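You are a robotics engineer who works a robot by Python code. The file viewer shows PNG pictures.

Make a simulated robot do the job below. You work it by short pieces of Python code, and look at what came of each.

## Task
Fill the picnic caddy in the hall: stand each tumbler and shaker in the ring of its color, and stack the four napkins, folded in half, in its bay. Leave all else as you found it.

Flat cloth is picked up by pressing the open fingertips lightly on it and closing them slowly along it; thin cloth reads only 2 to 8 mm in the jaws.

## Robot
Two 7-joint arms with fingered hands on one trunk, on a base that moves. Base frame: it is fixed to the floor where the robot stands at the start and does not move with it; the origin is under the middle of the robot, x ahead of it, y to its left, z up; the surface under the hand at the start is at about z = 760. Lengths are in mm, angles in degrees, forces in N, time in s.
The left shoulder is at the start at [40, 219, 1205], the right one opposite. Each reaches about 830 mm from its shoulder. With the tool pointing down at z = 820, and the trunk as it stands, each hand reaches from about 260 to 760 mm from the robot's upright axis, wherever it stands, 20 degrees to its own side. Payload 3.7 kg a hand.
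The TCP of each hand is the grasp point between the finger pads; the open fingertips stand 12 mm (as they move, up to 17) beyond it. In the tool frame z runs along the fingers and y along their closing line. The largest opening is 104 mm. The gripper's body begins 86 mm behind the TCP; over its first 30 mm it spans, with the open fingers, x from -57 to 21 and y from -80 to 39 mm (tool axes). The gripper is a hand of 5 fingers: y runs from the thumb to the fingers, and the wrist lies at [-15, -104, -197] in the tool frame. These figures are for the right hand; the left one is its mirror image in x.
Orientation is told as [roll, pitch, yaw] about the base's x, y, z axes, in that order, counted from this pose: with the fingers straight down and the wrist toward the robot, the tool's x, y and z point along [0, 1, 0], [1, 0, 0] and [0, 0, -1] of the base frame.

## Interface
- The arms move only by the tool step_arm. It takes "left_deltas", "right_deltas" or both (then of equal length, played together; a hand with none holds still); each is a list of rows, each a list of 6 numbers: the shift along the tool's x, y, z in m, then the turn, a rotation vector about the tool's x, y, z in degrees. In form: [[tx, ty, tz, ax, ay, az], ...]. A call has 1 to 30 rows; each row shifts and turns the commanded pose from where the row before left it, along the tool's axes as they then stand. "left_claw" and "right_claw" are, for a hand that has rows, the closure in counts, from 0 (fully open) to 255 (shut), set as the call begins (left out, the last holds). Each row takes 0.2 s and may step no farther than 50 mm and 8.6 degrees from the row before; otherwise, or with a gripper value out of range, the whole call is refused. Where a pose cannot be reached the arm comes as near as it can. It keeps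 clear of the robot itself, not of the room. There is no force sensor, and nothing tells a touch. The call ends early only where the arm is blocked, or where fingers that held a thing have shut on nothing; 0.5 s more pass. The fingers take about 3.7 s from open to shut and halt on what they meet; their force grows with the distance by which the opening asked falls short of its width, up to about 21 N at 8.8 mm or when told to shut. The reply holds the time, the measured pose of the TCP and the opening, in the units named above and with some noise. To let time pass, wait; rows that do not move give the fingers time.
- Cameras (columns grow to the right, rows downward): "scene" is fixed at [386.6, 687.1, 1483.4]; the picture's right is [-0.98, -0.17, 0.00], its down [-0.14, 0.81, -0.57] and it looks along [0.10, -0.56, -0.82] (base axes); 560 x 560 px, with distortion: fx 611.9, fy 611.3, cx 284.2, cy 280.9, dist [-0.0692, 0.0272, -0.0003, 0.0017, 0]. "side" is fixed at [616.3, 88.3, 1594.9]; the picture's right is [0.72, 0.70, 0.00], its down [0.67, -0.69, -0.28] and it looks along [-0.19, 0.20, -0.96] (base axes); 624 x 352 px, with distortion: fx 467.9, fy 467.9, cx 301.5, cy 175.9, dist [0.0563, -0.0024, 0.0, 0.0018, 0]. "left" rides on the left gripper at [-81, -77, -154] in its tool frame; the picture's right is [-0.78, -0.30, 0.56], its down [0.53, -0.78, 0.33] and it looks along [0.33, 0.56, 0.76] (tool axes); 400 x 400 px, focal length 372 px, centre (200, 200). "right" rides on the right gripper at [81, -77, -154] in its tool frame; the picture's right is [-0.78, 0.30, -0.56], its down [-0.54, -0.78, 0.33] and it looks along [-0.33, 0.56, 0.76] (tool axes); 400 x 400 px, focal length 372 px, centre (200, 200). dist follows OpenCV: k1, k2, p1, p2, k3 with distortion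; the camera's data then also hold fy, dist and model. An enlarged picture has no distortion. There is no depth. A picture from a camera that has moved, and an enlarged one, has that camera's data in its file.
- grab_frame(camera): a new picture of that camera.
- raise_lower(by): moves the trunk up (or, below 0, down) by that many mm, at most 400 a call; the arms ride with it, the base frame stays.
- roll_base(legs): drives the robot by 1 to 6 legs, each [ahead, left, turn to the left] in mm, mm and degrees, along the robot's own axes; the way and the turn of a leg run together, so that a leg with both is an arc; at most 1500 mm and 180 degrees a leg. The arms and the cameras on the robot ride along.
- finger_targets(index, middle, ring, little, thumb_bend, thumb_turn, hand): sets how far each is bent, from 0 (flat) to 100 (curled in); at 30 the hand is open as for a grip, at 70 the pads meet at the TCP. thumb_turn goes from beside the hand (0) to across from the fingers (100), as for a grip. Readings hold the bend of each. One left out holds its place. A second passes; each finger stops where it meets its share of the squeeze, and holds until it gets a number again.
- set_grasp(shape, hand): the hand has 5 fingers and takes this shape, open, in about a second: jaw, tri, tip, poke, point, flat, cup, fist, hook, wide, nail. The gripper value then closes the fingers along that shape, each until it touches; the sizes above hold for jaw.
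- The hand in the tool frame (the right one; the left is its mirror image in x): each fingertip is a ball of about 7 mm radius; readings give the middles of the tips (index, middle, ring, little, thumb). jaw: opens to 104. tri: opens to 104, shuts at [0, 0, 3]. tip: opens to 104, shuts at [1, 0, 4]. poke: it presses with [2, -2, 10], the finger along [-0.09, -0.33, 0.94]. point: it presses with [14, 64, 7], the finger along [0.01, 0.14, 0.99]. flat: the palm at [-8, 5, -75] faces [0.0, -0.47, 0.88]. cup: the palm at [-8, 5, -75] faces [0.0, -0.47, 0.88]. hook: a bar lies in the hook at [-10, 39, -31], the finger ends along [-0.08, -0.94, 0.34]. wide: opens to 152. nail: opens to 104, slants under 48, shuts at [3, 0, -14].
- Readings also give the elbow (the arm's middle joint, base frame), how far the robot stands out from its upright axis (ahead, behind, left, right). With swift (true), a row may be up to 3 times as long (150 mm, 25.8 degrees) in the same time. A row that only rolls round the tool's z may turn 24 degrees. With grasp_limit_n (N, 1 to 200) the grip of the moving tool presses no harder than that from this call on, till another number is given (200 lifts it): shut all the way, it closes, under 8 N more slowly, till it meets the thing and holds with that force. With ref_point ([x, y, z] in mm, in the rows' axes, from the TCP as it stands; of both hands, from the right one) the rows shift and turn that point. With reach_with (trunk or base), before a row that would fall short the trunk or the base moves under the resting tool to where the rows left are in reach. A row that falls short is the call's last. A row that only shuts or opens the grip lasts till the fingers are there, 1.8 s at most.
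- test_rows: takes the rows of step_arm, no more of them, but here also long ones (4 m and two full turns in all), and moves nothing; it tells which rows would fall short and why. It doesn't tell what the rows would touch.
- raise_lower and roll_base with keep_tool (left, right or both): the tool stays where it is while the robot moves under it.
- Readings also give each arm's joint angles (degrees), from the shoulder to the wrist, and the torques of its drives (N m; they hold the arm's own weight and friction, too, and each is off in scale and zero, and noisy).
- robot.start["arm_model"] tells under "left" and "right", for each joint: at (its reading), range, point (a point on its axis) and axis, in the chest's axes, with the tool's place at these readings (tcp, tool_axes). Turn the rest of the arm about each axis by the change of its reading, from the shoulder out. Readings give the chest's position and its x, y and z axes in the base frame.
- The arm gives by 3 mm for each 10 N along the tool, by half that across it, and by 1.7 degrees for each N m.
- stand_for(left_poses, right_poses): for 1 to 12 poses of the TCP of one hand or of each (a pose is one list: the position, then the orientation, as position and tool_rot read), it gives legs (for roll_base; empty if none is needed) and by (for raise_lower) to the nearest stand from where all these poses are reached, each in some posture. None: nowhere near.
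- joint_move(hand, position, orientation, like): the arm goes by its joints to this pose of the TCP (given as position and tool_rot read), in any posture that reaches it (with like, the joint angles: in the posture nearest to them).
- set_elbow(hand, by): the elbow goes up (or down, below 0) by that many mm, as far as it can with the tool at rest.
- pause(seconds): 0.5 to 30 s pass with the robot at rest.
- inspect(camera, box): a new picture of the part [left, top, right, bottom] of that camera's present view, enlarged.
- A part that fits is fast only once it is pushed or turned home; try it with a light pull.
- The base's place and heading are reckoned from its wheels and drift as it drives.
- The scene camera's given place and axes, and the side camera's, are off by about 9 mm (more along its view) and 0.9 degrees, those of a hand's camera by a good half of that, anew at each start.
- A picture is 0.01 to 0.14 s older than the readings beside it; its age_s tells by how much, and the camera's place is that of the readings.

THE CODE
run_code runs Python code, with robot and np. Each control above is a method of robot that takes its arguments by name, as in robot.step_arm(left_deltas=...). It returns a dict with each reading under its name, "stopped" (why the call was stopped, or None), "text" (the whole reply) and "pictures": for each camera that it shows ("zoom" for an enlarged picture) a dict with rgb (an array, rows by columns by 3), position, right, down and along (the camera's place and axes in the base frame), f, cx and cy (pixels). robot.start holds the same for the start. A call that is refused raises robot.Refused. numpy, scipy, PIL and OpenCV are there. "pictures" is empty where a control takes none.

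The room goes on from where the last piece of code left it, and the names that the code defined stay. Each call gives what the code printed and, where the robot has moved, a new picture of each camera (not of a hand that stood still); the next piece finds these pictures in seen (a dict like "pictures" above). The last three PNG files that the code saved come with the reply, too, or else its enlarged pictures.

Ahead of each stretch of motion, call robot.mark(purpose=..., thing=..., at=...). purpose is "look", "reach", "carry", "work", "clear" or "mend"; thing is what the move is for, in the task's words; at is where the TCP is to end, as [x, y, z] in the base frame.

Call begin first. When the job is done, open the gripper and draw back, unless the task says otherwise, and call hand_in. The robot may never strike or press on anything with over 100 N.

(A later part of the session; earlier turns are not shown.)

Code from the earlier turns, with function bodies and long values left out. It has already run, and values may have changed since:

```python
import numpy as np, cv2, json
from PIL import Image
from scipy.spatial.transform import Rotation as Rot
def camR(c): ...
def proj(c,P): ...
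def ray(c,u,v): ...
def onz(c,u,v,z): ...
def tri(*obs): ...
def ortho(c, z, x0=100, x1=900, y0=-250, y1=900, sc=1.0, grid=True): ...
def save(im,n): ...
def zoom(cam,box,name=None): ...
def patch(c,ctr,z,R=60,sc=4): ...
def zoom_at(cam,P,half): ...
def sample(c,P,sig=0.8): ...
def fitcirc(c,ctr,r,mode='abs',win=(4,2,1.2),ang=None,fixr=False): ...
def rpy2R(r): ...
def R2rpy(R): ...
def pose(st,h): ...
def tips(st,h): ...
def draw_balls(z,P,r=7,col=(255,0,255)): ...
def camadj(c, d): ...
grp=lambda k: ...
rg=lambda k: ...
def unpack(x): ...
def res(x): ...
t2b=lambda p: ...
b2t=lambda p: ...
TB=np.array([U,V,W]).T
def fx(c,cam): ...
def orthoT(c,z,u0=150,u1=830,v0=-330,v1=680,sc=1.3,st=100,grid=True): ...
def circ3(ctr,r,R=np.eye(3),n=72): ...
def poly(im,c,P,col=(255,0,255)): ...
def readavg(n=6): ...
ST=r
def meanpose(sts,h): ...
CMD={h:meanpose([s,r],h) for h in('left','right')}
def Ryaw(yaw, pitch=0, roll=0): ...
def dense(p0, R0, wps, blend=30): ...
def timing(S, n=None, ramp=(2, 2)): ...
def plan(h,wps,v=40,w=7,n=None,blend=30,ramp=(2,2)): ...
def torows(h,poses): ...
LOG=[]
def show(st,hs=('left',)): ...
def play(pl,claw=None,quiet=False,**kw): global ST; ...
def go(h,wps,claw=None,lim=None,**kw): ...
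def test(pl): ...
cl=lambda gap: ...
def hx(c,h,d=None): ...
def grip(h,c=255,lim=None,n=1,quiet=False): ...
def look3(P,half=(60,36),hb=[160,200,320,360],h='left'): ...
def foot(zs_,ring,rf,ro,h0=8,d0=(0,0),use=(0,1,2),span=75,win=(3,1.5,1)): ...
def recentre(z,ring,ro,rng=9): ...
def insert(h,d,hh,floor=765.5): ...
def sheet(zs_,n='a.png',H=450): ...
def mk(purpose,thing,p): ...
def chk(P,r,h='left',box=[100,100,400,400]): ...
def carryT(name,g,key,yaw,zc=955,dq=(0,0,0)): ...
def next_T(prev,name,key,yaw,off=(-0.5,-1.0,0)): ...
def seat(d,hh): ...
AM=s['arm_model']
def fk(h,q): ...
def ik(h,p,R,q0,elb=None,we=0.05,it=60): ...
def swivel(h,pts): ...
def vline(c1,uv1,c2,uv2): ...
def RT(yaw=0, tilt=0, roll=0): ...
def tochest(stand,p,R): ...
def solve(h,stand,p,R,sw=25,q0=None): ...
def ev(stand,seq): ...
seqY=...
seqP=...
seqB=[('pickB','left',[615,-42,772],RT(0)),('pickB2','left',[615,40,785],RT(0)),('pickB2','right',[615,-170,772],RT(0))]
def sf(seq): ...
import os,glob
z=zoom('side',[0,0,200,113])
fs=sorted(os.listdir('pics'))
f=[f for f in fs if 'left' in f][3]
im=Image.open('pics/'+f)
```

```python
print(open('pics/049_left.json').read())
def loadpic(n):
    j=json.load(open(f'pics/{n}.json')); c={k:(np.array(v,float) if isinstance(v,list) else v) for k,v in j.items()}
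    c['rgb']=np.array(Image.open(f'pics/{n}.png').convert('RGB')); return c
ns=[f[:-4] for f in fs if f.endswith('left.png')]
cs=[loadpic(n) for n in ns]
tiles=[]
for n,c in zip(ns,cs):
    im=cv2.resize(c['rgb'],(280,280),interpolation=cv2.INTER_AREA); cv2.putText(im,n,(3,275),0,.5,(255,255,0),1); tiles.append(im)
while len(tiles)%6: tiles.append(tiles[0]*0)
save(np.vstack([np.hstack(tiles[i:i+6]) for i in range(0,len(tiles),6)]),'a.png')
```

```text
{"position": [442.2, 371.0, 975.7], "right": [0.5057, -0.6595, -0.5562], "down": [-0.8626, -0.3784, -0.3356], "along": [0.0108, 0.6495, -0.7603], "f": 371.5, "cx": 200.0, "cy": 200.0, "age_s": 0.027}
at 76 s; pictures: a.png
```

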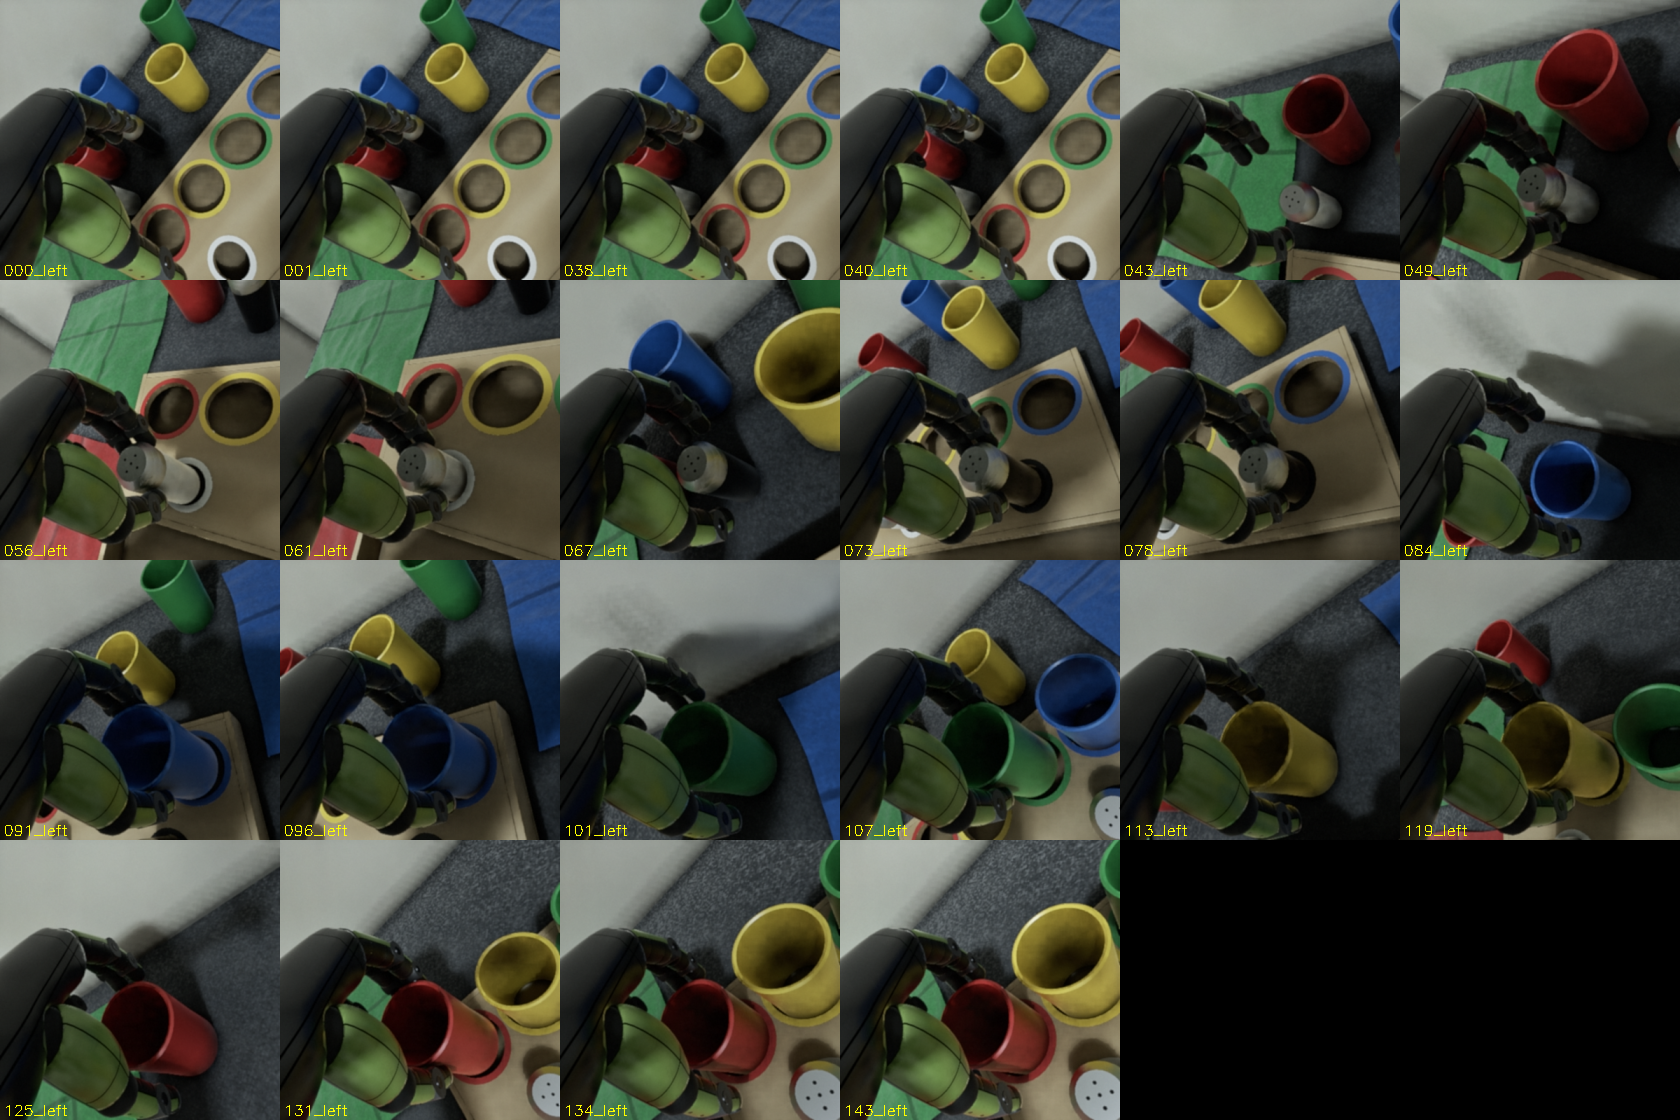

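```python
P_={n:hx(c,'left') for n,c in zip(ns,cs)}
ims=[orthoT(P_[n],761,150,900,250,800,0.95,100) for n in ['056_left','061_left','049_left']]
save(np.hstack(ims),'a.png')
save(np.hstack([cv2.resize(P_[n]['rgb'][:200,:200],None,fx=2.6,fy=2.6,interpolation=cv2.INTER_CUBIC) for n in ['056_left','061_left','049_left']]),'b.png')
for n,uvs in [('056_left',[(2,66),(66,124)]),('049_left',[(2,130),(30,148)])]:
    c=P_[n]; pc_=b2t(c['position'])
    for uv in uvs:
        dd=b2t(ray(c,*uv)); print(n,'on back wall',(pc_+dd*(778-pc_[0])/dd[0]).round())
```

```text
056_left on back wall [778. 949. 741.]
056_left on back wall [ 778. 1046.  505.]
049_left on back wall [778. 905. 689.]
049_left on back wall [778. 930. 614.]
at 76 s; pictures: a.png, b.png
```

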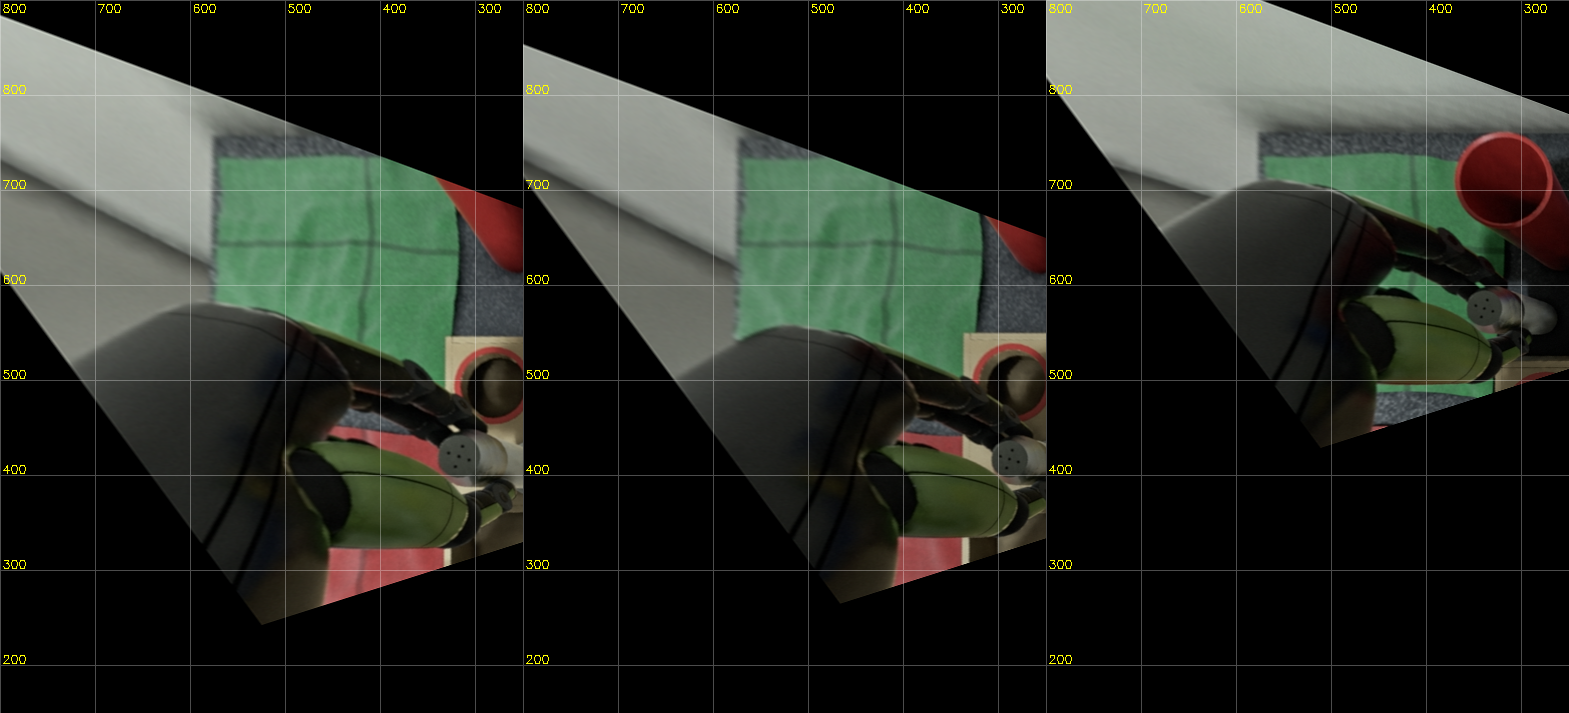

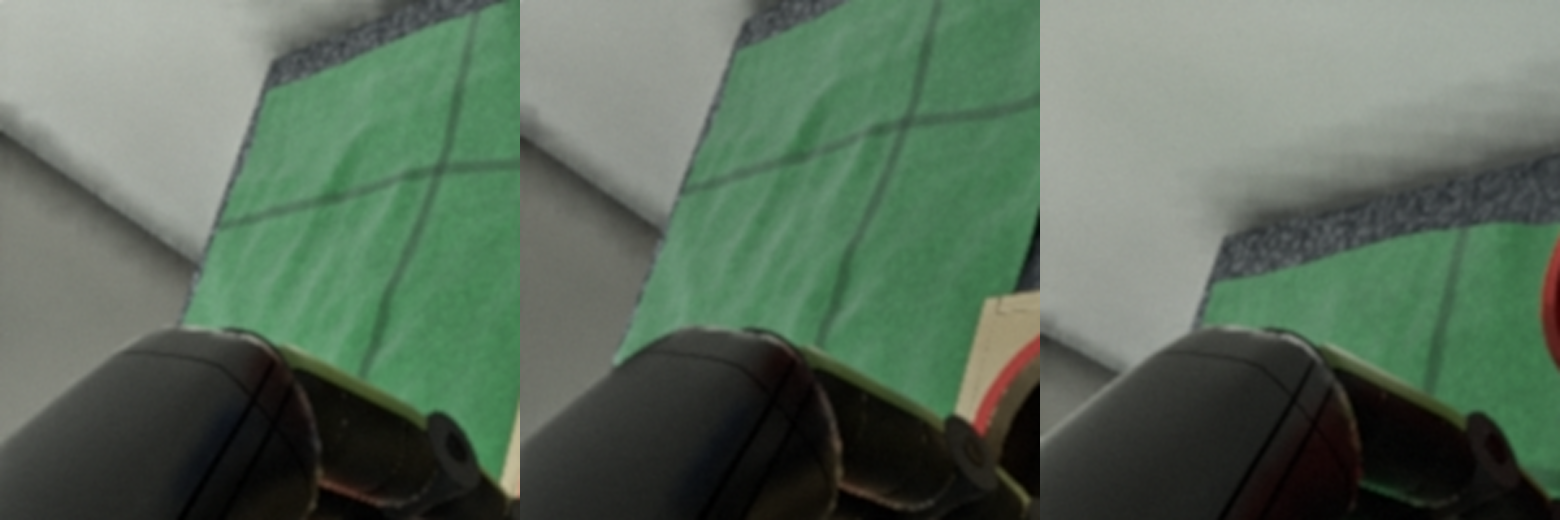

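```python
seqY=[('pickY','left',[323,-45,772],RT(0)),('dragY','left',[323,20,820],RT(0)),('pickY','right',[323,-190,772],RT(0)),('liftY','right',[323,-170,930],RT(0,15)),('liftY','left',[323,45,930],RT(0,15))]
seqP=[('over','right',[345,45,925],RT(0,15)),('over','left',[345,259,925],RT(0,15)),('lay','right',[228,45,782],RT(0,20)),('lay','left',[228,259,782],RT(0,20))]
seqB=[('pickB','left',[615,-45,772],RT(0)),('dragB','left',[615,75,785],RT(0)),('pickB','right',[615,-137,772],RT(0)),('liftB','left',[615,75,995],RT(0,20)),('liftB','right',[615,-137,995],RT(0,20))]
seqR=[('pickR','left',[323,552,772],RT(0)),('pickR','right',[323,342,772],RT(0)),('liftR','left',[323,552,930],RT(0,15)),('liftR','right',[323,342,930],RT(0,15))]
seqG=[('pickG','left',[613,552,772],RT(0)),('pickG','right',[613,342,772],RT(0)),('liftG','left',[613,552,995],RT(0,20)),('liftG','right',[613,342,995],RT(0,20))]
ev((-130,140,-12,0),seqY+seqP); ev((30,100,-12,0),seqB); ev((-130,170,12,0),seqR+seqP); ev((30,230,10,0),seqG)
```

```text
stand (-130, 140, -12, 0)
 pickY   left   e0 d521 mar13(j2) sw25 elb[110. 242. 952.] wr[ 380.  -97. -235.] q[ 33. -10. -57.  71. -12. -84.  69.]
 dragY   left   e0 d454 mar21(j6) sw25 elb[111. 295. 936.] wr[ 367.  -34. -187.] q[ 30.  -0. -52.  92. -10. -94.  62.]
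 pickY   right  e0 d448 mar42(j2) sw24 elb[ -70. -197.  917.] wr[ 417. -268. -235.] q[ 14.  19. -11.  94.  21. -67.  -0.]
 liftY   right  e0 d348 mar25(j4) sw25 elb[ -68. -215.  926.] wr[ 366. -259. -111.] q[ 16.  22.  -8. 119.  22. -77.   8.]
 liftY   left   e0 d381 mar11(j6) sw25 elb[114. 302. 937.] wr[ 315.  -19. -111.] q[  30.    1.  -53.  111.  -23. -104.   55.]
 over    right  e0 d369 mar30(j2) sw25 elb[  11. -137.  931.] wr[ 343.  -44. -116.] q[ 28.   7. -44. 113.  -5. -85.  35.]
 over    left   e0 d279 mar11(j4) sw25 elb[ 31. 445. 914.] wr[ 292.  195. -116.] q[  8.  22. -18. 133.  -6. -90.  35.]
 lay     right  e0 d357 mar28(j4) sw25 elb[-129. -191.  907.] wr[ 215.  -71. -273.] q[  5.  23. -58. 116. -30. -63.  58.]
 lay     left   e0 d305 mar16(j4) sw26 elb[-99. 519. 942.] wr[ 164.  168. -273.] q[-21.  32. -35. 128. -41. -64.  69.]
stand (30, 100, -12, 0)
 pickB   left   e0 d575 mar12(j2) sw25 elb[319. 191. 996.] wr[ 501.  -31. -235.] q[ 45. -11. -43.  48.  -7. -66.  58.]
 dragB   left   e0 d508 mar29(j2) sw25 elb[298. 289. 949.] wr[ 476.   87. -222.] q[ 33.   6. -35.  75.  -3. -74.  46.]
 pickB   right  e0 d546 mar30(j2) sw24 elb[ 220. -191.  968.] wr[ 527. -150. -235.] q[ 38.   7. -28.  61.  16. -57.  11.]
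 liftB   left   e0 d408 mar23(j6) sw25 elb[322. 287. 969.] wr[416.  74. -60.] q[ 39.   6. -34. 104. -13. -92.  41.]
 liftB   right  e0 d435 mar36(j2) sw25 elb[ 218. -225.  979.] wr[ 467. -163.  -60.] q[ 40.  13. -24.  97.  14. -73.  16.]
stand (-130, 170, 12, 0)
 pickR   left   e0 d464 mar44(j2) sw25 elb[-68. 523. 925.] wr[ 428.  313. -235.] q[ 15.  21.  -5.  89.  27. -66.  -8.]
 pickR   right  e0 d508 mar16(j2) sw25 elb[107.  57. 944.] wr[ 378.   78. -235.] q[ 31.  -7. -56.  75. -12. -85.  68.]
 liftR   left   e0 d374 mar32(j4) sw25 elb[-75. 547. 936.] wr[ 381.  322. -111.] q[ 16.  25.   2. 112.  32. -74.  -2.]
 liftR   right  e0 d438 mar13(j6) sw25 elb[120.  72. 958.] wr[ 331.   88. -111.] q[  35.  -10.  -56.   96.  -24. -102.   60.]
 over    right  e0 d278 mar10(j4) sw25 elb[  25. -133.  911.] wr[ 291. -207. -116.] q[  7.  21. -15. 134.  -5. -89.  33.]
 over    left   e0 d375 mar29(j2) sw25 elb[ 14. 447. 933.] wr[ 342.   31. -116.] q[ 28.   6. -45. 112.  -5. -85.  36.]
 lay     right  e0 d302 mar16(j4) sw24 elb[-119. -201.  942.] wr[ 163. -180. -273.] q[-25.  29. -30. 128. -40. -61.  66.]
 lay     left   e0 d362 mar29(j4) sw25 elb[-120.  503.  908.] wr[ 214.   58. -273.] q[  6.  22. -61. 115. -31. -65.  60.]
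stand (30, 230, 10, 0)
 pickG   left   e0 d548 mar37(j2) sw25 elb[215. 557. 972.] wr[ 534.  245. -235.] q[ 38.  14. -20.  60.  23. -56.  -1.]
 pickG   right  e0 d559 mar16(j2) sw25 elb[309. 112. 980.] wr[ 492.    9. -235.] q[ 41.  -7. -43.  55.  -7. -68.  54.]
 liftG   left   e0 d440 mar44(j2) sw25 elb[204. 595. 983.] wr[474. 256. -60.] q[ 38.  21. -14.  96.  24. -70.   8.]
 liftG   right  e0 d464 mar17(j2) sw25 elb[325. 107. 994.] wr[432.  20. -60.] q[ 45.  -6. -42.  89. -18. -90.  47.]
at 76 s; pictures: none, as the robot has not moved
```

```python
def TP(u,v,z): return t2b([u,v,z])
def TR(yaw=0,tilt=0,roll=0): return TB@RT(yaw,tilt,roll)
p,R=CMD['left']
pl=plan('left',[([p[0],p[1],905],R,22),(TP(600,60,905),TR(0),60),(TP(614,-45,860),TR(0))],v=36,ramp=(2,1))
print(test({'left':pl+[(TP(614,-45,770),TR(0))]}))
mk('reach','blue napkin',TP(614,-45,772))
play({'left':pl})
st=go('left',[(TP(614,-45,782),None)],claw=cl(50),lim=200,v=18,ramp=(1,3)); print(st['left_fingertips'],st['left_joint torques'])
def tipview(h,half=(45,32),box=[120,150,340,370] ,n='a.png'):
    T=tips(ST,h)[[0,1,4]]; P=T.mean(0)
    if h=='right': box=[400-box[2],box[1],400-box[0],box[3]]
    zs=[fx(zoom_at('scene',P,half[0]),'scene'),fx(zoom_at('side',P,half[1]),'side'),hx(zoom(h,box),h)]
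    sheet([{'rgb':draw_balls(z,T)} for z in zs],n); return zs
zs_=tipview('left')
```

```text
every row is in reach
left fingertips at the last pose, as now bent (base frame): [[630.0, 208.0, 767.0], [623.0, 225.0, 767.0], [567.0, 219.0, 829.0], [561.0, 229.0, 835.0], [539.0, 179.0, 768.0]]
t=79.3 left T[613.7 -46.  860.5] rot[0.1, 0.2, 23.0] err[-0.3 -1.   0.5] [ 0.   0.2 -0. ] gap 81.9 elbT[319. 167. 956.] stop=None
t=81.1 left T[613.9 -45.1 782.9] rot[0.0, 0.2, 23.0] err[-0.1 -0.1  0.9] [-0.1  0.2 -0. ] gap 49.8 elbT[298. 170. 941.] stop=None
[[-8.0, 32.4, 4.0], [7.8, 32.6, 3.7], [25.0, -7.1, -54.7], [35.0, -8.8, -61.9], [-0.1, -32.1, 2.9]] [14.31, -0.43, 2.99, 5.08, -0.68, 0.52, -0.07]
at 81 s; pictures: scene, left, side, a.png
```

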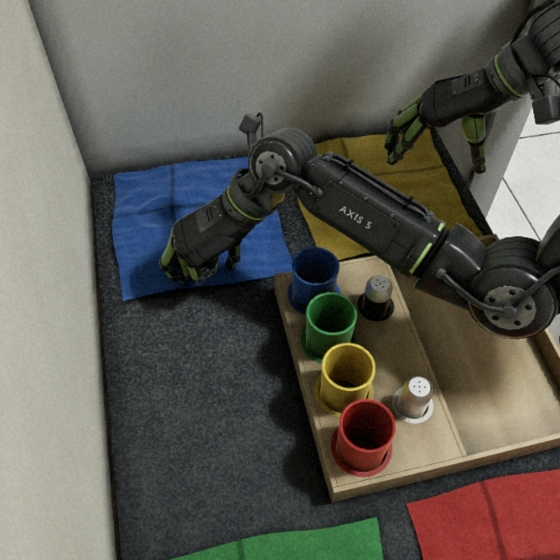

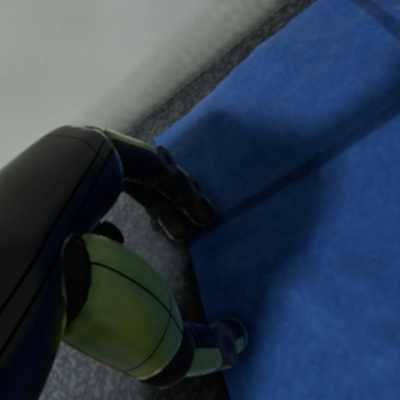

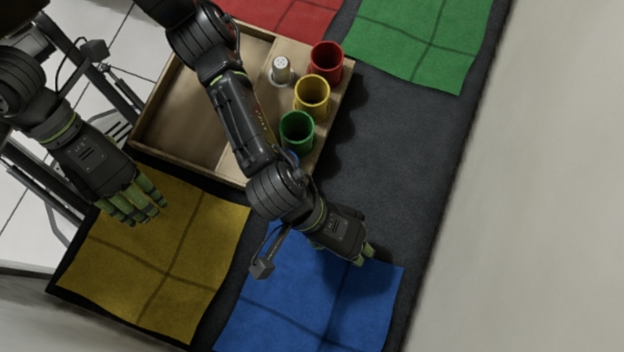

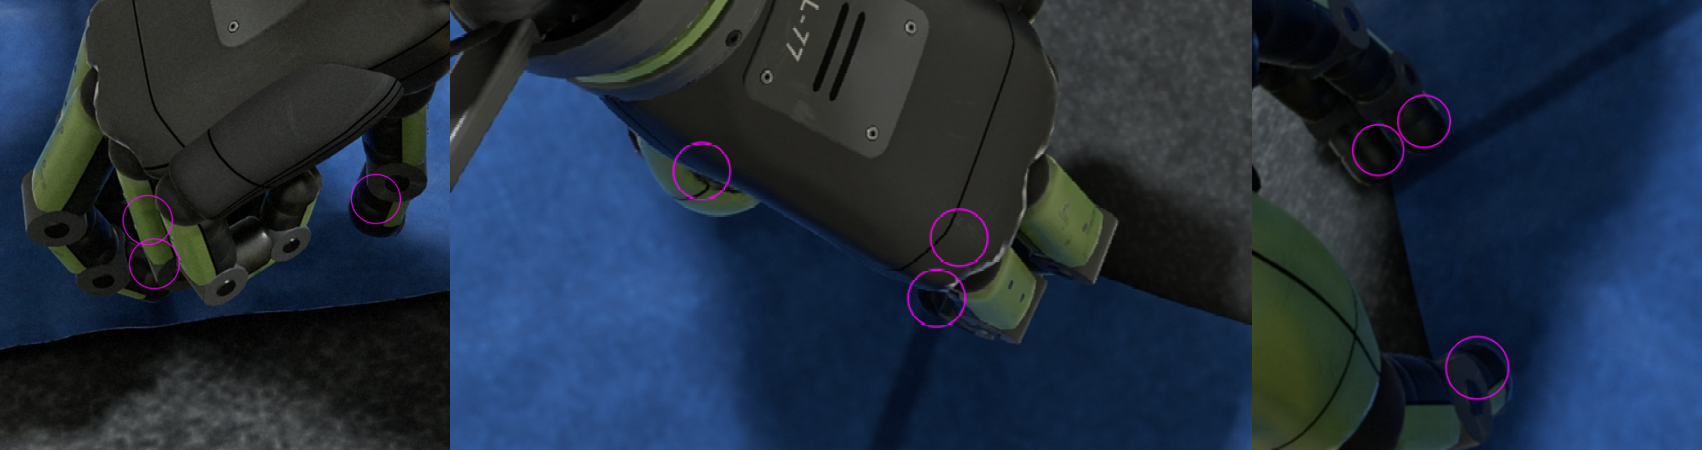

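```python
def feel(h):
    st=ST; print(h,'cmd z %.1f'%CMD[h][0][2],'ez %.1f'%(st[h+'_position'][2]-CMD[h][0][2]),st[h+'_joint torques'],[t for i,t in enumerate(st[h+'_fingertips']) if i in(0,1,4)],st[h+'_tool_rot'],st[h+'_finger_gap'])
t0=ST['left_joint torques'][0]
for z in [776,773,770.5]:
    go('left',[(TP(614,-46,z),None)],v=3,ramp=(0,0)); feel('left')
    if ST['left_position'][2]-z>2.2 or ST['left_joint torques'][0]<t0-2.2: break
zs_=tipview('left')
```

```text
t=82.2 left T[613.9 -45.8 775.9] rot[0.1, 0.2, 23.1] err[-0.1  0.2 -0.1] [0.  0.2 0.1] gap 49.8 elbT[302. 175. 943.] stop=None
left cmd z 776.0 ez -0.1 [13.85, -0.22, 3.36, 5.32, -0.65, 0.54, -0.08] [[-8.0, 32.4, 4.0], [7.8, 32.6, 3.7], [-0.1, -32.1, 2.9]] [0.1, 0.2, 23.1] 49.8
t=83.0 left T[613.6 -46.1 773.7] rot[0.0, 0.2, 23.0] err[-0.4 -0.1  0.7] [-0.1  0.2 -0. ] gap 49.8 elbT[301. 174. 942.] stop=None
left cmd z 773.0 ez 0.7 [13.71, 0.43, 3.52, 5.0, -0.65, 0.62, -0.07] [[-8.0, 32.4, 4.0], [7.8, 32.6, 3.7], [-0.1, -32.1, 2.9]] [0.0, 0.2, 23.0] 49.8
t=83.4 left T[613.5 -46.2 771.1] rot[0.0, 0.2, 23.0] err[-0.5 -0.2  0.6] [-0.1  0.2 -0. ] gap 49.8 elbT[301. 174. 942.] stop=None
left cmd z 770.5 ez 0.6 [14.08, -0.31, 3.21, 5.07, -0.64, 0.58, -0.05] [[-8.0, 32.4, 4.0], [7.8, 32.6, 3.7], [-0.1, -32.1, 2.9]] [0.0, 0.2, 23.0] 49.8
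at 83 s; pictures: scene, left, side, a.png
```

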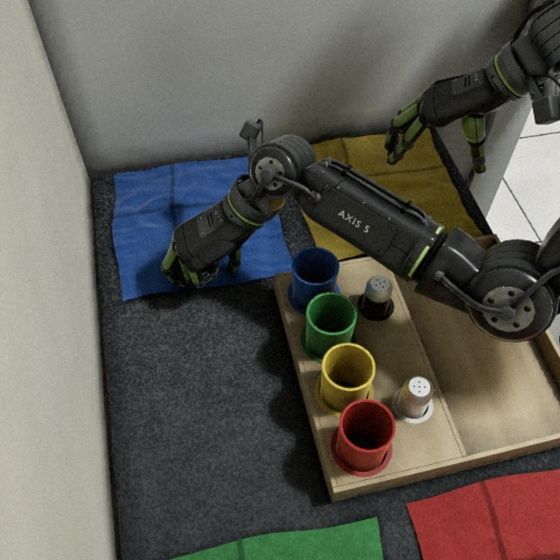

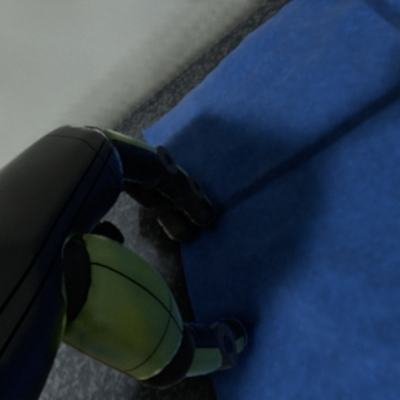

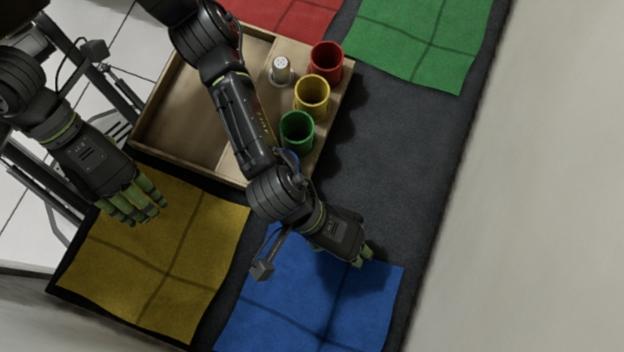

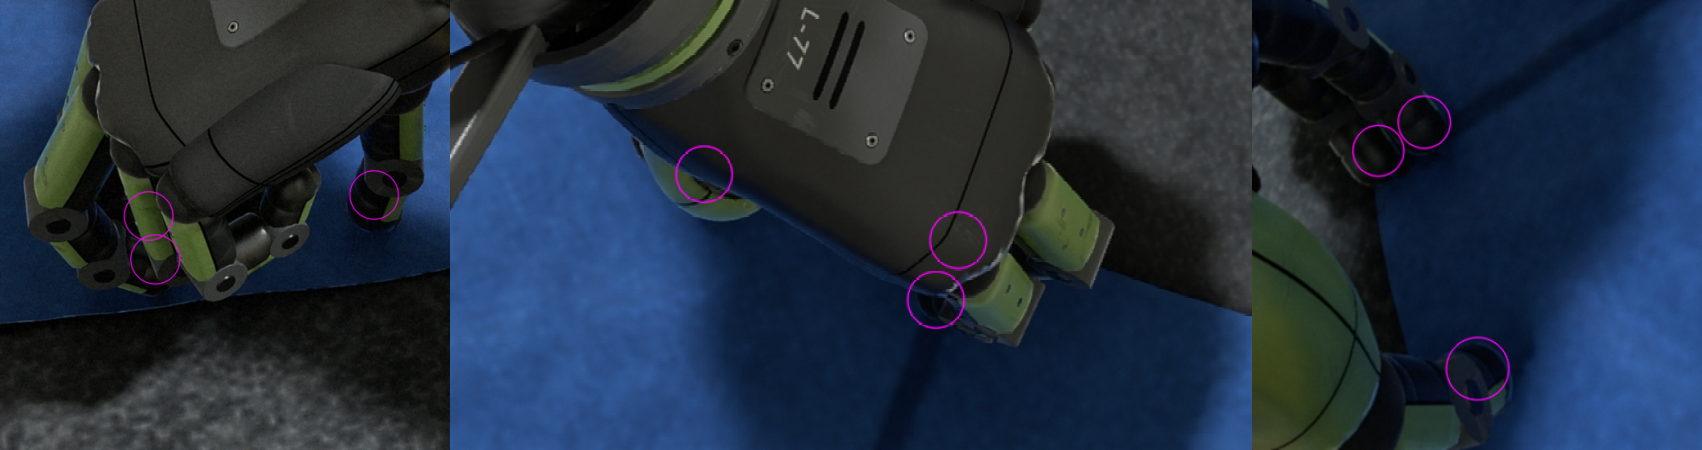

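```python
for z in [768.5,766.5]:
    go('left',[(TP(614,-46,z),None)],v=3,ramp=(0,0)); feel('left')
    if ST['left_position'][2]-z>2.0 or ST['left_joint torques'][0]<t0-2.0: break
zs_=tipview('left')
```

```text
t=84.0 left T[613.5 -46.6 769.5] rot[0.0, 0.1, 23.0] err[-0.5 -0.6  1. ] [-0.   0.1 -0. ] gap 49.8 elbT[301. 173. 942.] stop=None
left cmd z 768.5 ez 1.0 [13.59, 0.92, 3.61, 5.03, -0.54, 0.38, -0.14] [[-8.0, 32.4, 4.0], [7.8, 32.6, 3.7], [-0.1, -32.1, 2.9]] [0.0, 0.1, 23.0] 49.8
t=84.4 left T[613.7 -46.6 769.3] rot[0.0, 0.1, 23.0] err[-0.3 -0.6  2.8] [-0.   0.1 -0. ] gap 50.2 elbT[301. 173. 942.] stop=None
left cmd z 766.5 ez 2.8 [12.32, 0.24, 3.42, 3.16, -0.54, 0.19, -0.13] [[-8.0, 32.4, 4.0], [9.2, 31.7, 4.4], [-0.1, -32.1, 2.9]] [0.0, 0.1, 23.0] 50.2
at 84 s; pictures: scene, side, a.png
```

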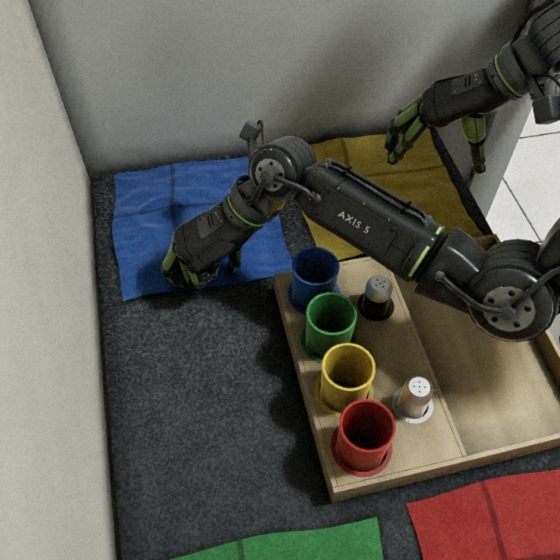

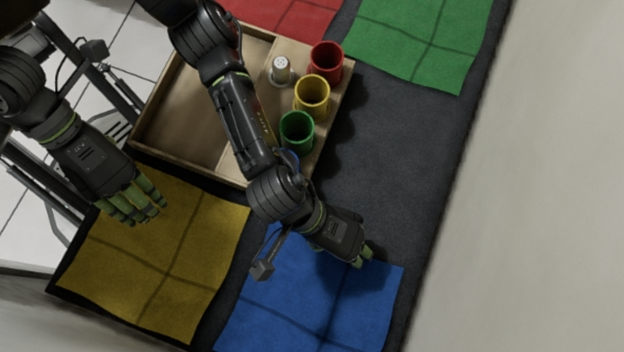

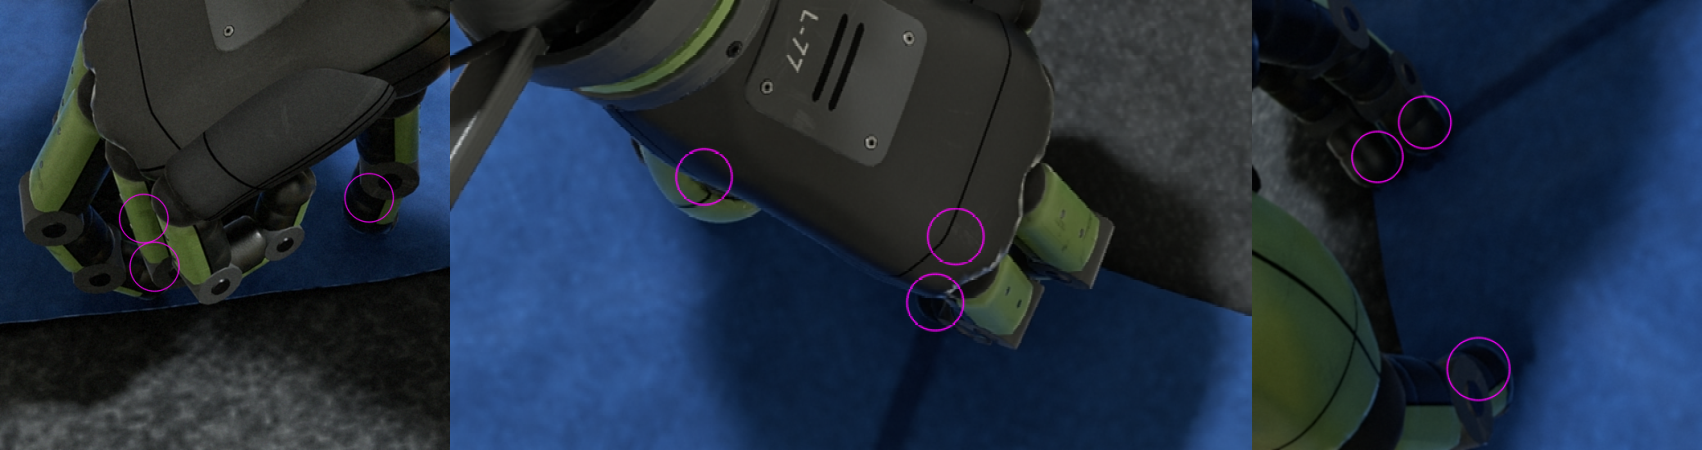

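```python
mk('work','blue napkin',TP(614,-46,768))
go('left',[(TP(614,-46,766.3),TR(0,0.8))],v=3,ramp=(0,0)); feel('left')
st=grip('left',255,200); feel('left')
zs_=tipview('left',(70,50),[100,130,360,390])
```

```text
t=84.9 left T[614.7 -46.3 769.9] rot[0.1, -0.8, 23.0] err[ 0.7 -0.3  3.6] [0.1 0.  0. ] gap 50.9 elbT[299. 174. 941.] stop=None
left cmd z 766.3 ez 3.6 [11.4, 0.55, 2.96, 3.71, -0.67, 0.24, -0.1] [[-8.0, 32.4, 4.0], [9.2, 31.7, 4.4], [0.1, -34.0, 2.9]] [0.1, -0.8, 23.0] 50.9
t=87.8 left T[614.6 -46.1 767.2] rot[0.2, -0.8, 23.0] err[ 0.6 -0.1  0.9] [0.2 0.1 0. ] gap 0.0 elbT[298. 174. 940.] stop=None
left cmd z 766.3 ez 0.9 [13.04, 0.99, 3.41, 5.25, -0.69, 0.35, -0.08] [[-7.7, -3.4, 2.0], [10.1, -9.1, -0.2], [-1.0, -10.3, 0.5]] [0.2, -0.8, 23.0] 0.0
at 88 s; pictures: scene, left, side, a.png
```

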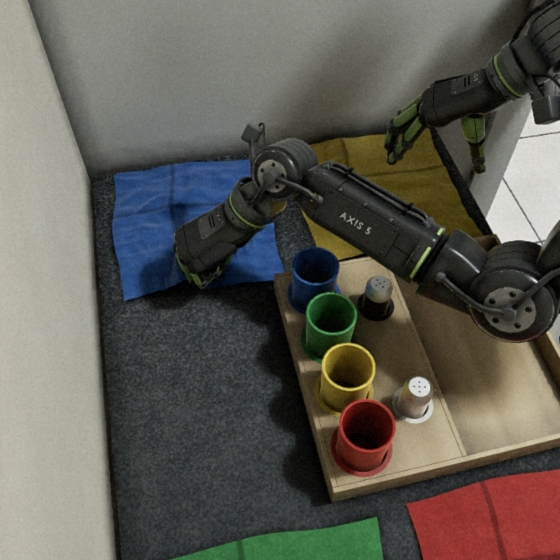

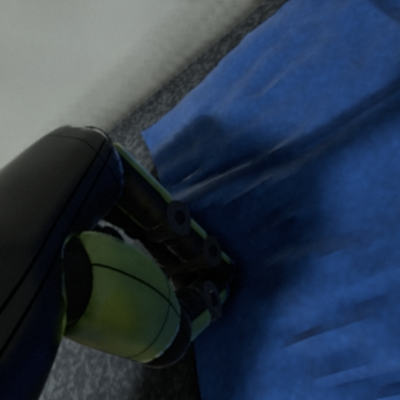

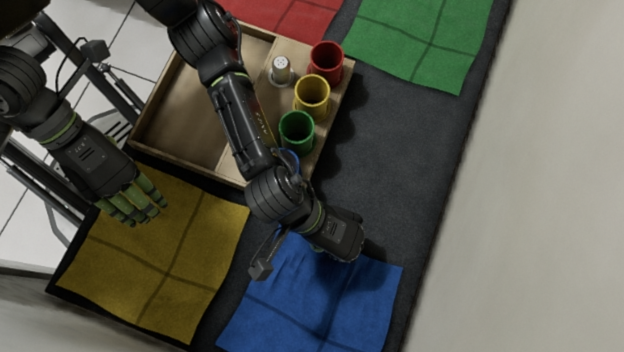

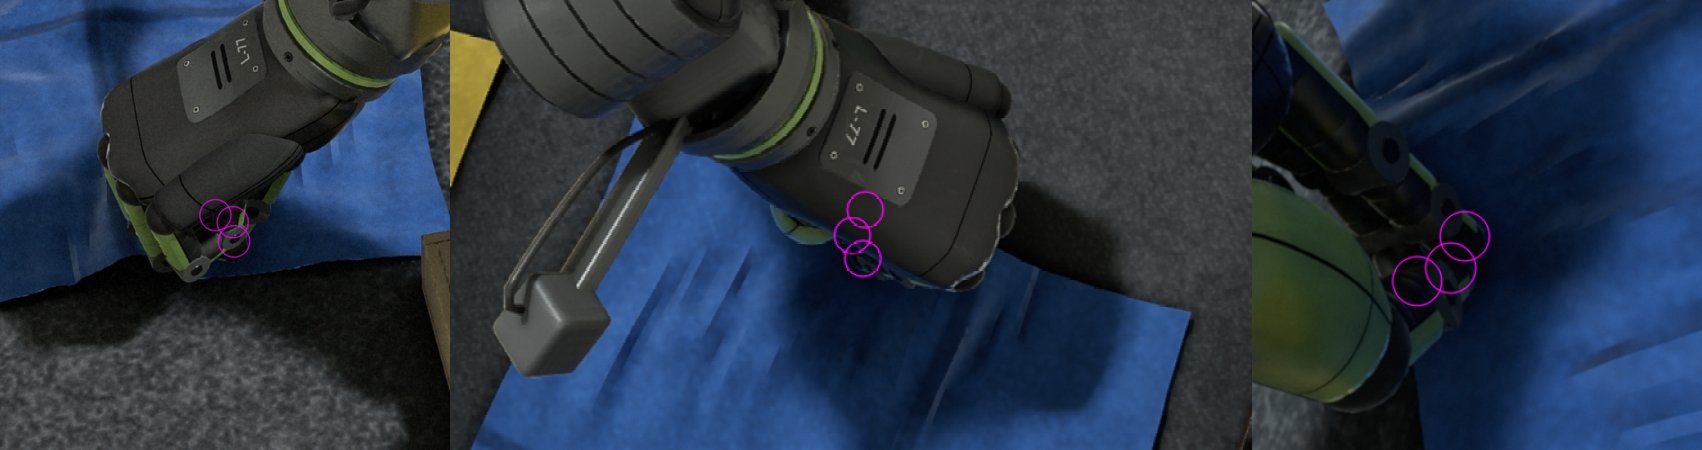

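```python
za=fx(zoom('scene',[90,130,310,350]),'scene'); zc=fx(zoom('side',[200,190,420,352]),'side'); zl=hx(zoom('left',[100,100,400,400]),'left')
def gam(im,g=0.6): return (255*(im/255.)**g).astype(np.uint8)
save(np.hstack([gam(orthoT(z,762,450,790,-300,30,1.7,50),.75) for z in (za,zc,zl)]),'a.png')
z1=zoom('left',[120,170,280,330]); z2=zoom('scene',[150,230,250,330])
sheet([{'rgb':gam(z1['rgb'],.45)},{'rgb':gam(z2['rgb'],.5)}],'b.png',750); print(ST['left_bend'])
```

```text
[72.0, 75.0, 98.0, 99.0, 63.0, 100.0]
at 88 s; pictures: a.png, b.png
```

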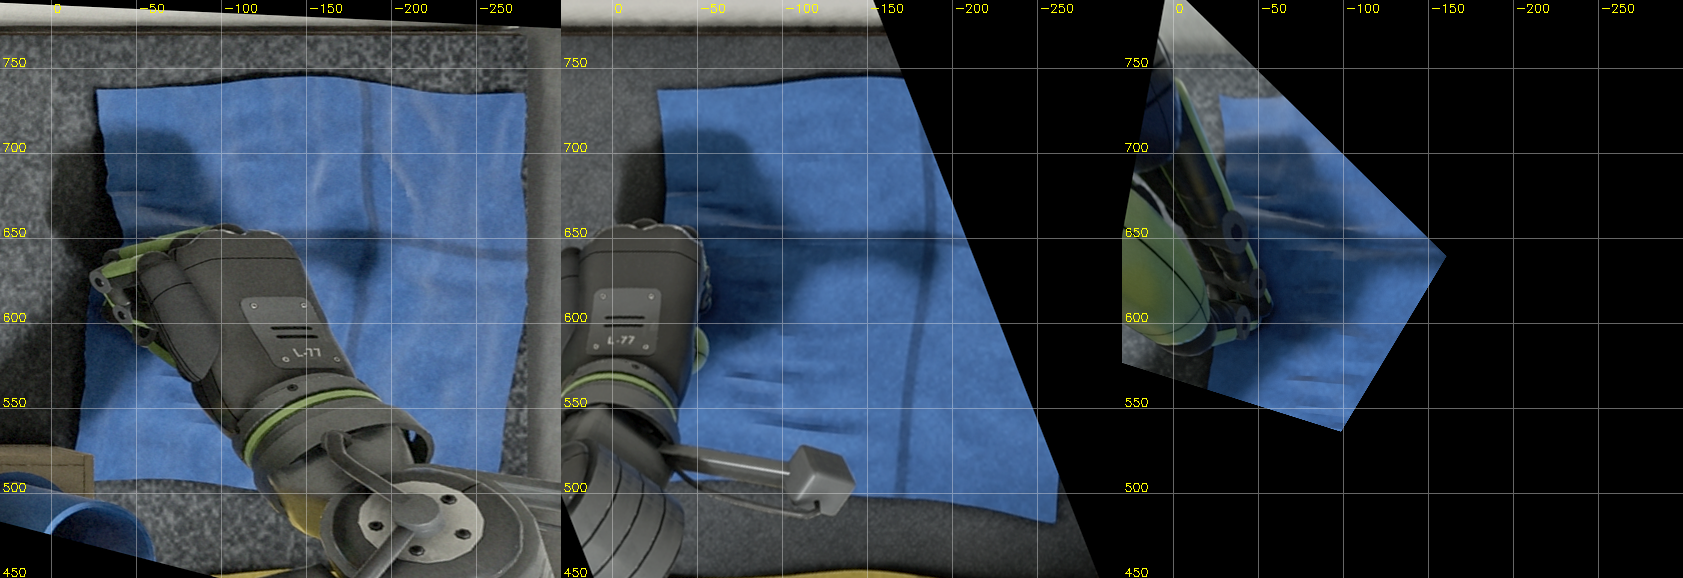

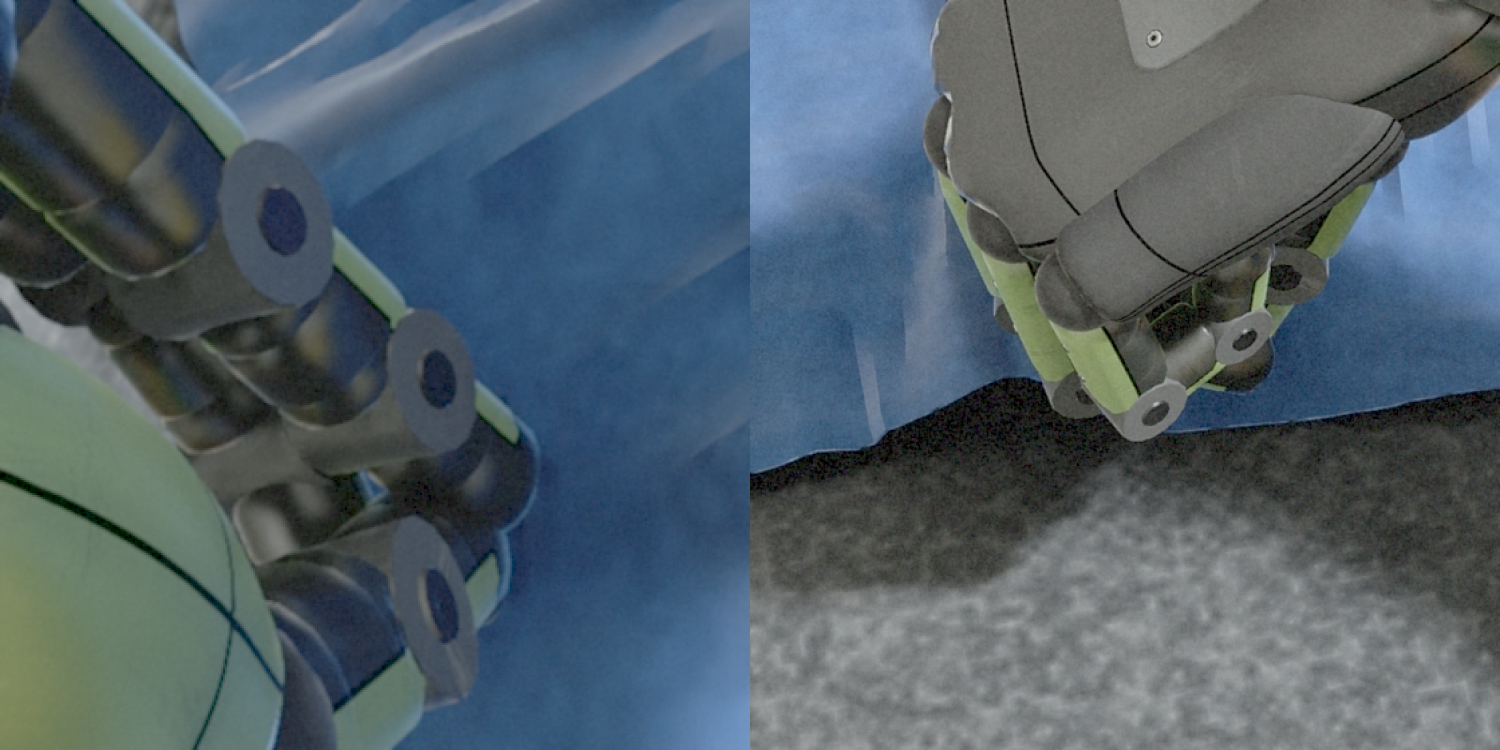

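```python
mk('mend','blue napkin',TP(614,-46,768))
st=grip('left',cl(50)); feel('left')
go('left',[(TP(614,-46,765.3),TR(0,-0.8))],v=3,ramp=(0,0)); feel('left')
def napB(n='a.png',h='left',box=(450,790,-300,30),sc=1.7):
    za=fx(zoom('scene',[90,130,310,350]),'scene'); zc=fx(zoom('side',[200,190,420,352]),'side'); zl=hx(zoom(h,[0,0,400,400]),h)
    save(np.hstack([gam(orthoT(z,762,*box,sc,50),.7) for z in (za,zc,zl)]),n)
napB()
```

```text
t=88.9 left T[612.3 -46.8 769.2] rot[0.2, -0.7, 23.0] err[-1.7 -0.8  2.9] [0.1 0.2 0. ] gap 46.3 elbT[299. 174. 941.] stop=None
left cmd z 766.3 ez 2.9 [13.41, 0.54, 3.44, 3.25, -0.81, 0.66, -0.14] [[-8.1, 22.8, 3.6], [9.2, 23.3, 1.7], [1.4, -33.6, 2.4]] [0.2, -0.7, 23.0] 46.3
t=90.0 left T[615.5 -45.6 768.6] rot[0.0, 0.6, 23.2] err[1.5 0.4 3.3] [ 0.1 -0.2  0.2] gap 20.5 elbT[302. 173. 943.] stop=None
left cmd z 765.3 ez 3.3 [10.75, -1.42, 1.91, 3.73, 0.36, 0.1, -0.13] [[-9.3, 13.7, 3.0], [8.4, 13.3, 3.2], [-0.2, -18.9, 1.0]] [0.0, 0.6, 23.2] 20.5
at 90 s; pictures: scene, left, side, a.png
```

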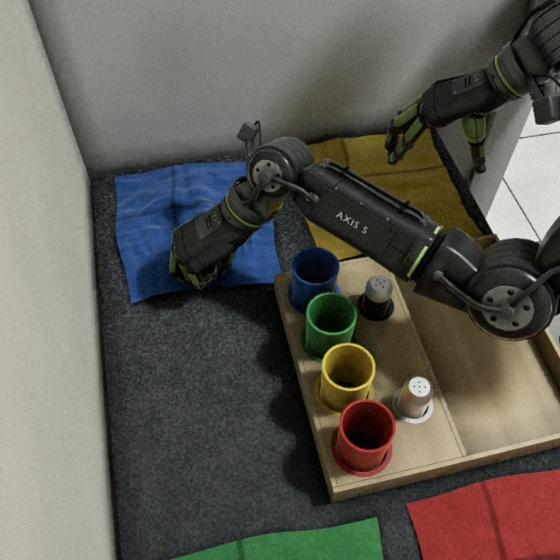

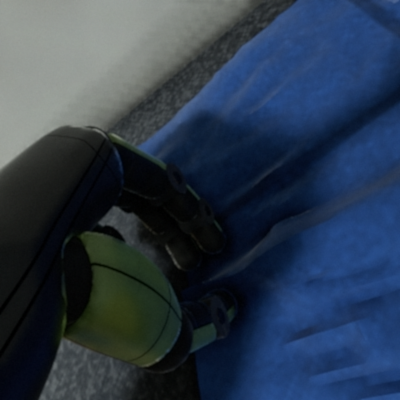

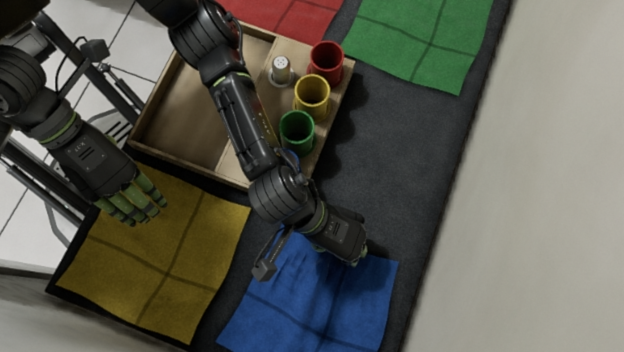

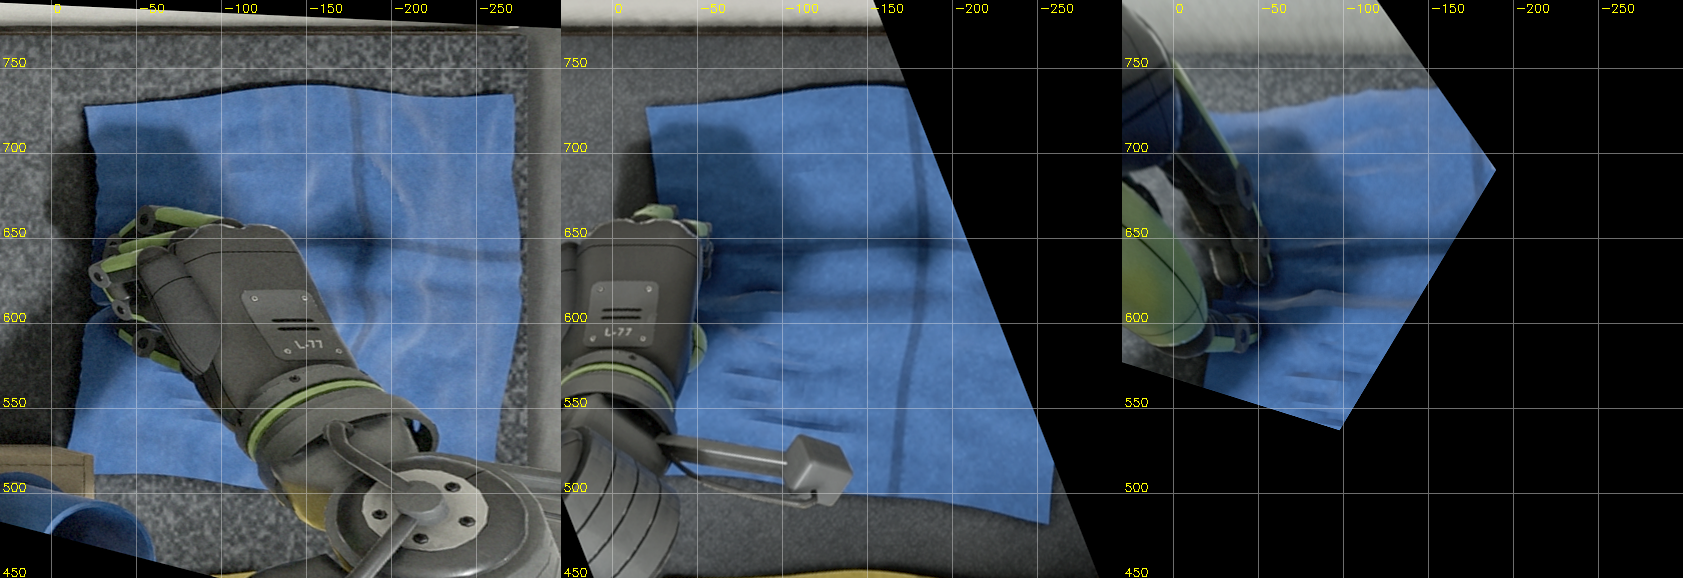

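```python
for st in LOG[-3:]: print('\n'.join(l for l in st['text'].split('\n') if not l.startswith(('right','chest','trunk','robot','stands')))); print('--')
print(cl(50))
z1=zoom('left',[130,170,330,370]); z2=zoom('scene',[150,230,250,330])
sheet([{'rgb':gam(z1['rgb'],.45)},{'rgb':gam(z2['rgb'],.5)}],'b.png',750)
```

```text
time_s: 87.8
left_position: [583.8, 197.7, 767.2]
left_tool_rot: [0.2, -0.8, 23.0]
left_finger_gap: 0.0
left_shape: tri
left_bend: [72.0, 75.0, 98.0, 99.0, 63.0, 100.0]
left_fingertips: [[-7.7, -3.4, 2.0], [10.1, -9.1, -0.2], [24.2, -8.0, -59.7], [35.6, -7.3, -66.2], [-1.0, -10.3, 0.5]]
left_joint angles: [28.9, 12.3, -27.6, 77.2, -4.9, -72.3, 48.9]
left_joint torques: [13.04, 0.99, 3.41, 5.25, -0.69, 0.35, -0.08]
left_elbow: [206.0, 276.9, 940.0]
left joints allow a turn about the tool's z of: [110.0, -70.0]
--
time_s: 88.9
left_position: [581.9, 196.2, 769.2]
left_tool_rot: [0.2, -0.7, 23.0]
left_finger_gap: 46.3
left_shape: tri
left_bend: [58.0, 59.0, 96.0, 97.0, 50.0, 100.0]
left_fingertips: [[-8.1, 22.8, 3.6], [9.2, 23.3, 1.7], [24.6, -7.3, -57.2], [36.2, -8.0, -63.1], [1.4, -33.6, 2.4]]
left_joint angles: [29.0, 12.2, -27.6, 77.4, -4.7, -72.8, 48.7]
left_joint torques: [13.41, 0.54, 3.44, 3.25, -0.81, 0.66, -0.14]
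left_elbow: [207.1, 276.8, 940.9]
left joints allow a turn about the tool's z of: [110.0, -70.0]
--
time_s: 90.0
left_position: [584.4, 198.5, 768.6]
left_tool_rot: [0.0, 0.6, 23.2]
left_finger_gap: 20.5
left_shape: tri
left_bend: [65.0, 66.0, 98.0, 99.0, 60.0, 100.0]
left_fingertips: [[-9.3, 13.7, 3.0], [8.4, 13.3, 3.2], [24.6, -7.0, -60.0], [35.7, -7.5, -65.1], [-0.2, -18.9, 1.0]]
left_joint angles: [29.8, 12.1, -27.1, 76.3, -3.4, -73.1, 47.9]
left_joint torques: [10.75, -1.42, 1.91, 3.73, 0.36, 0.1, -0.13]
left_elbow: [210.1, 277.1, 943.0]
left joints allow a turn about the tool's z of: [110.0, -70.0]
--
132.40384615384613
at 90 s; pictures: b.png
```

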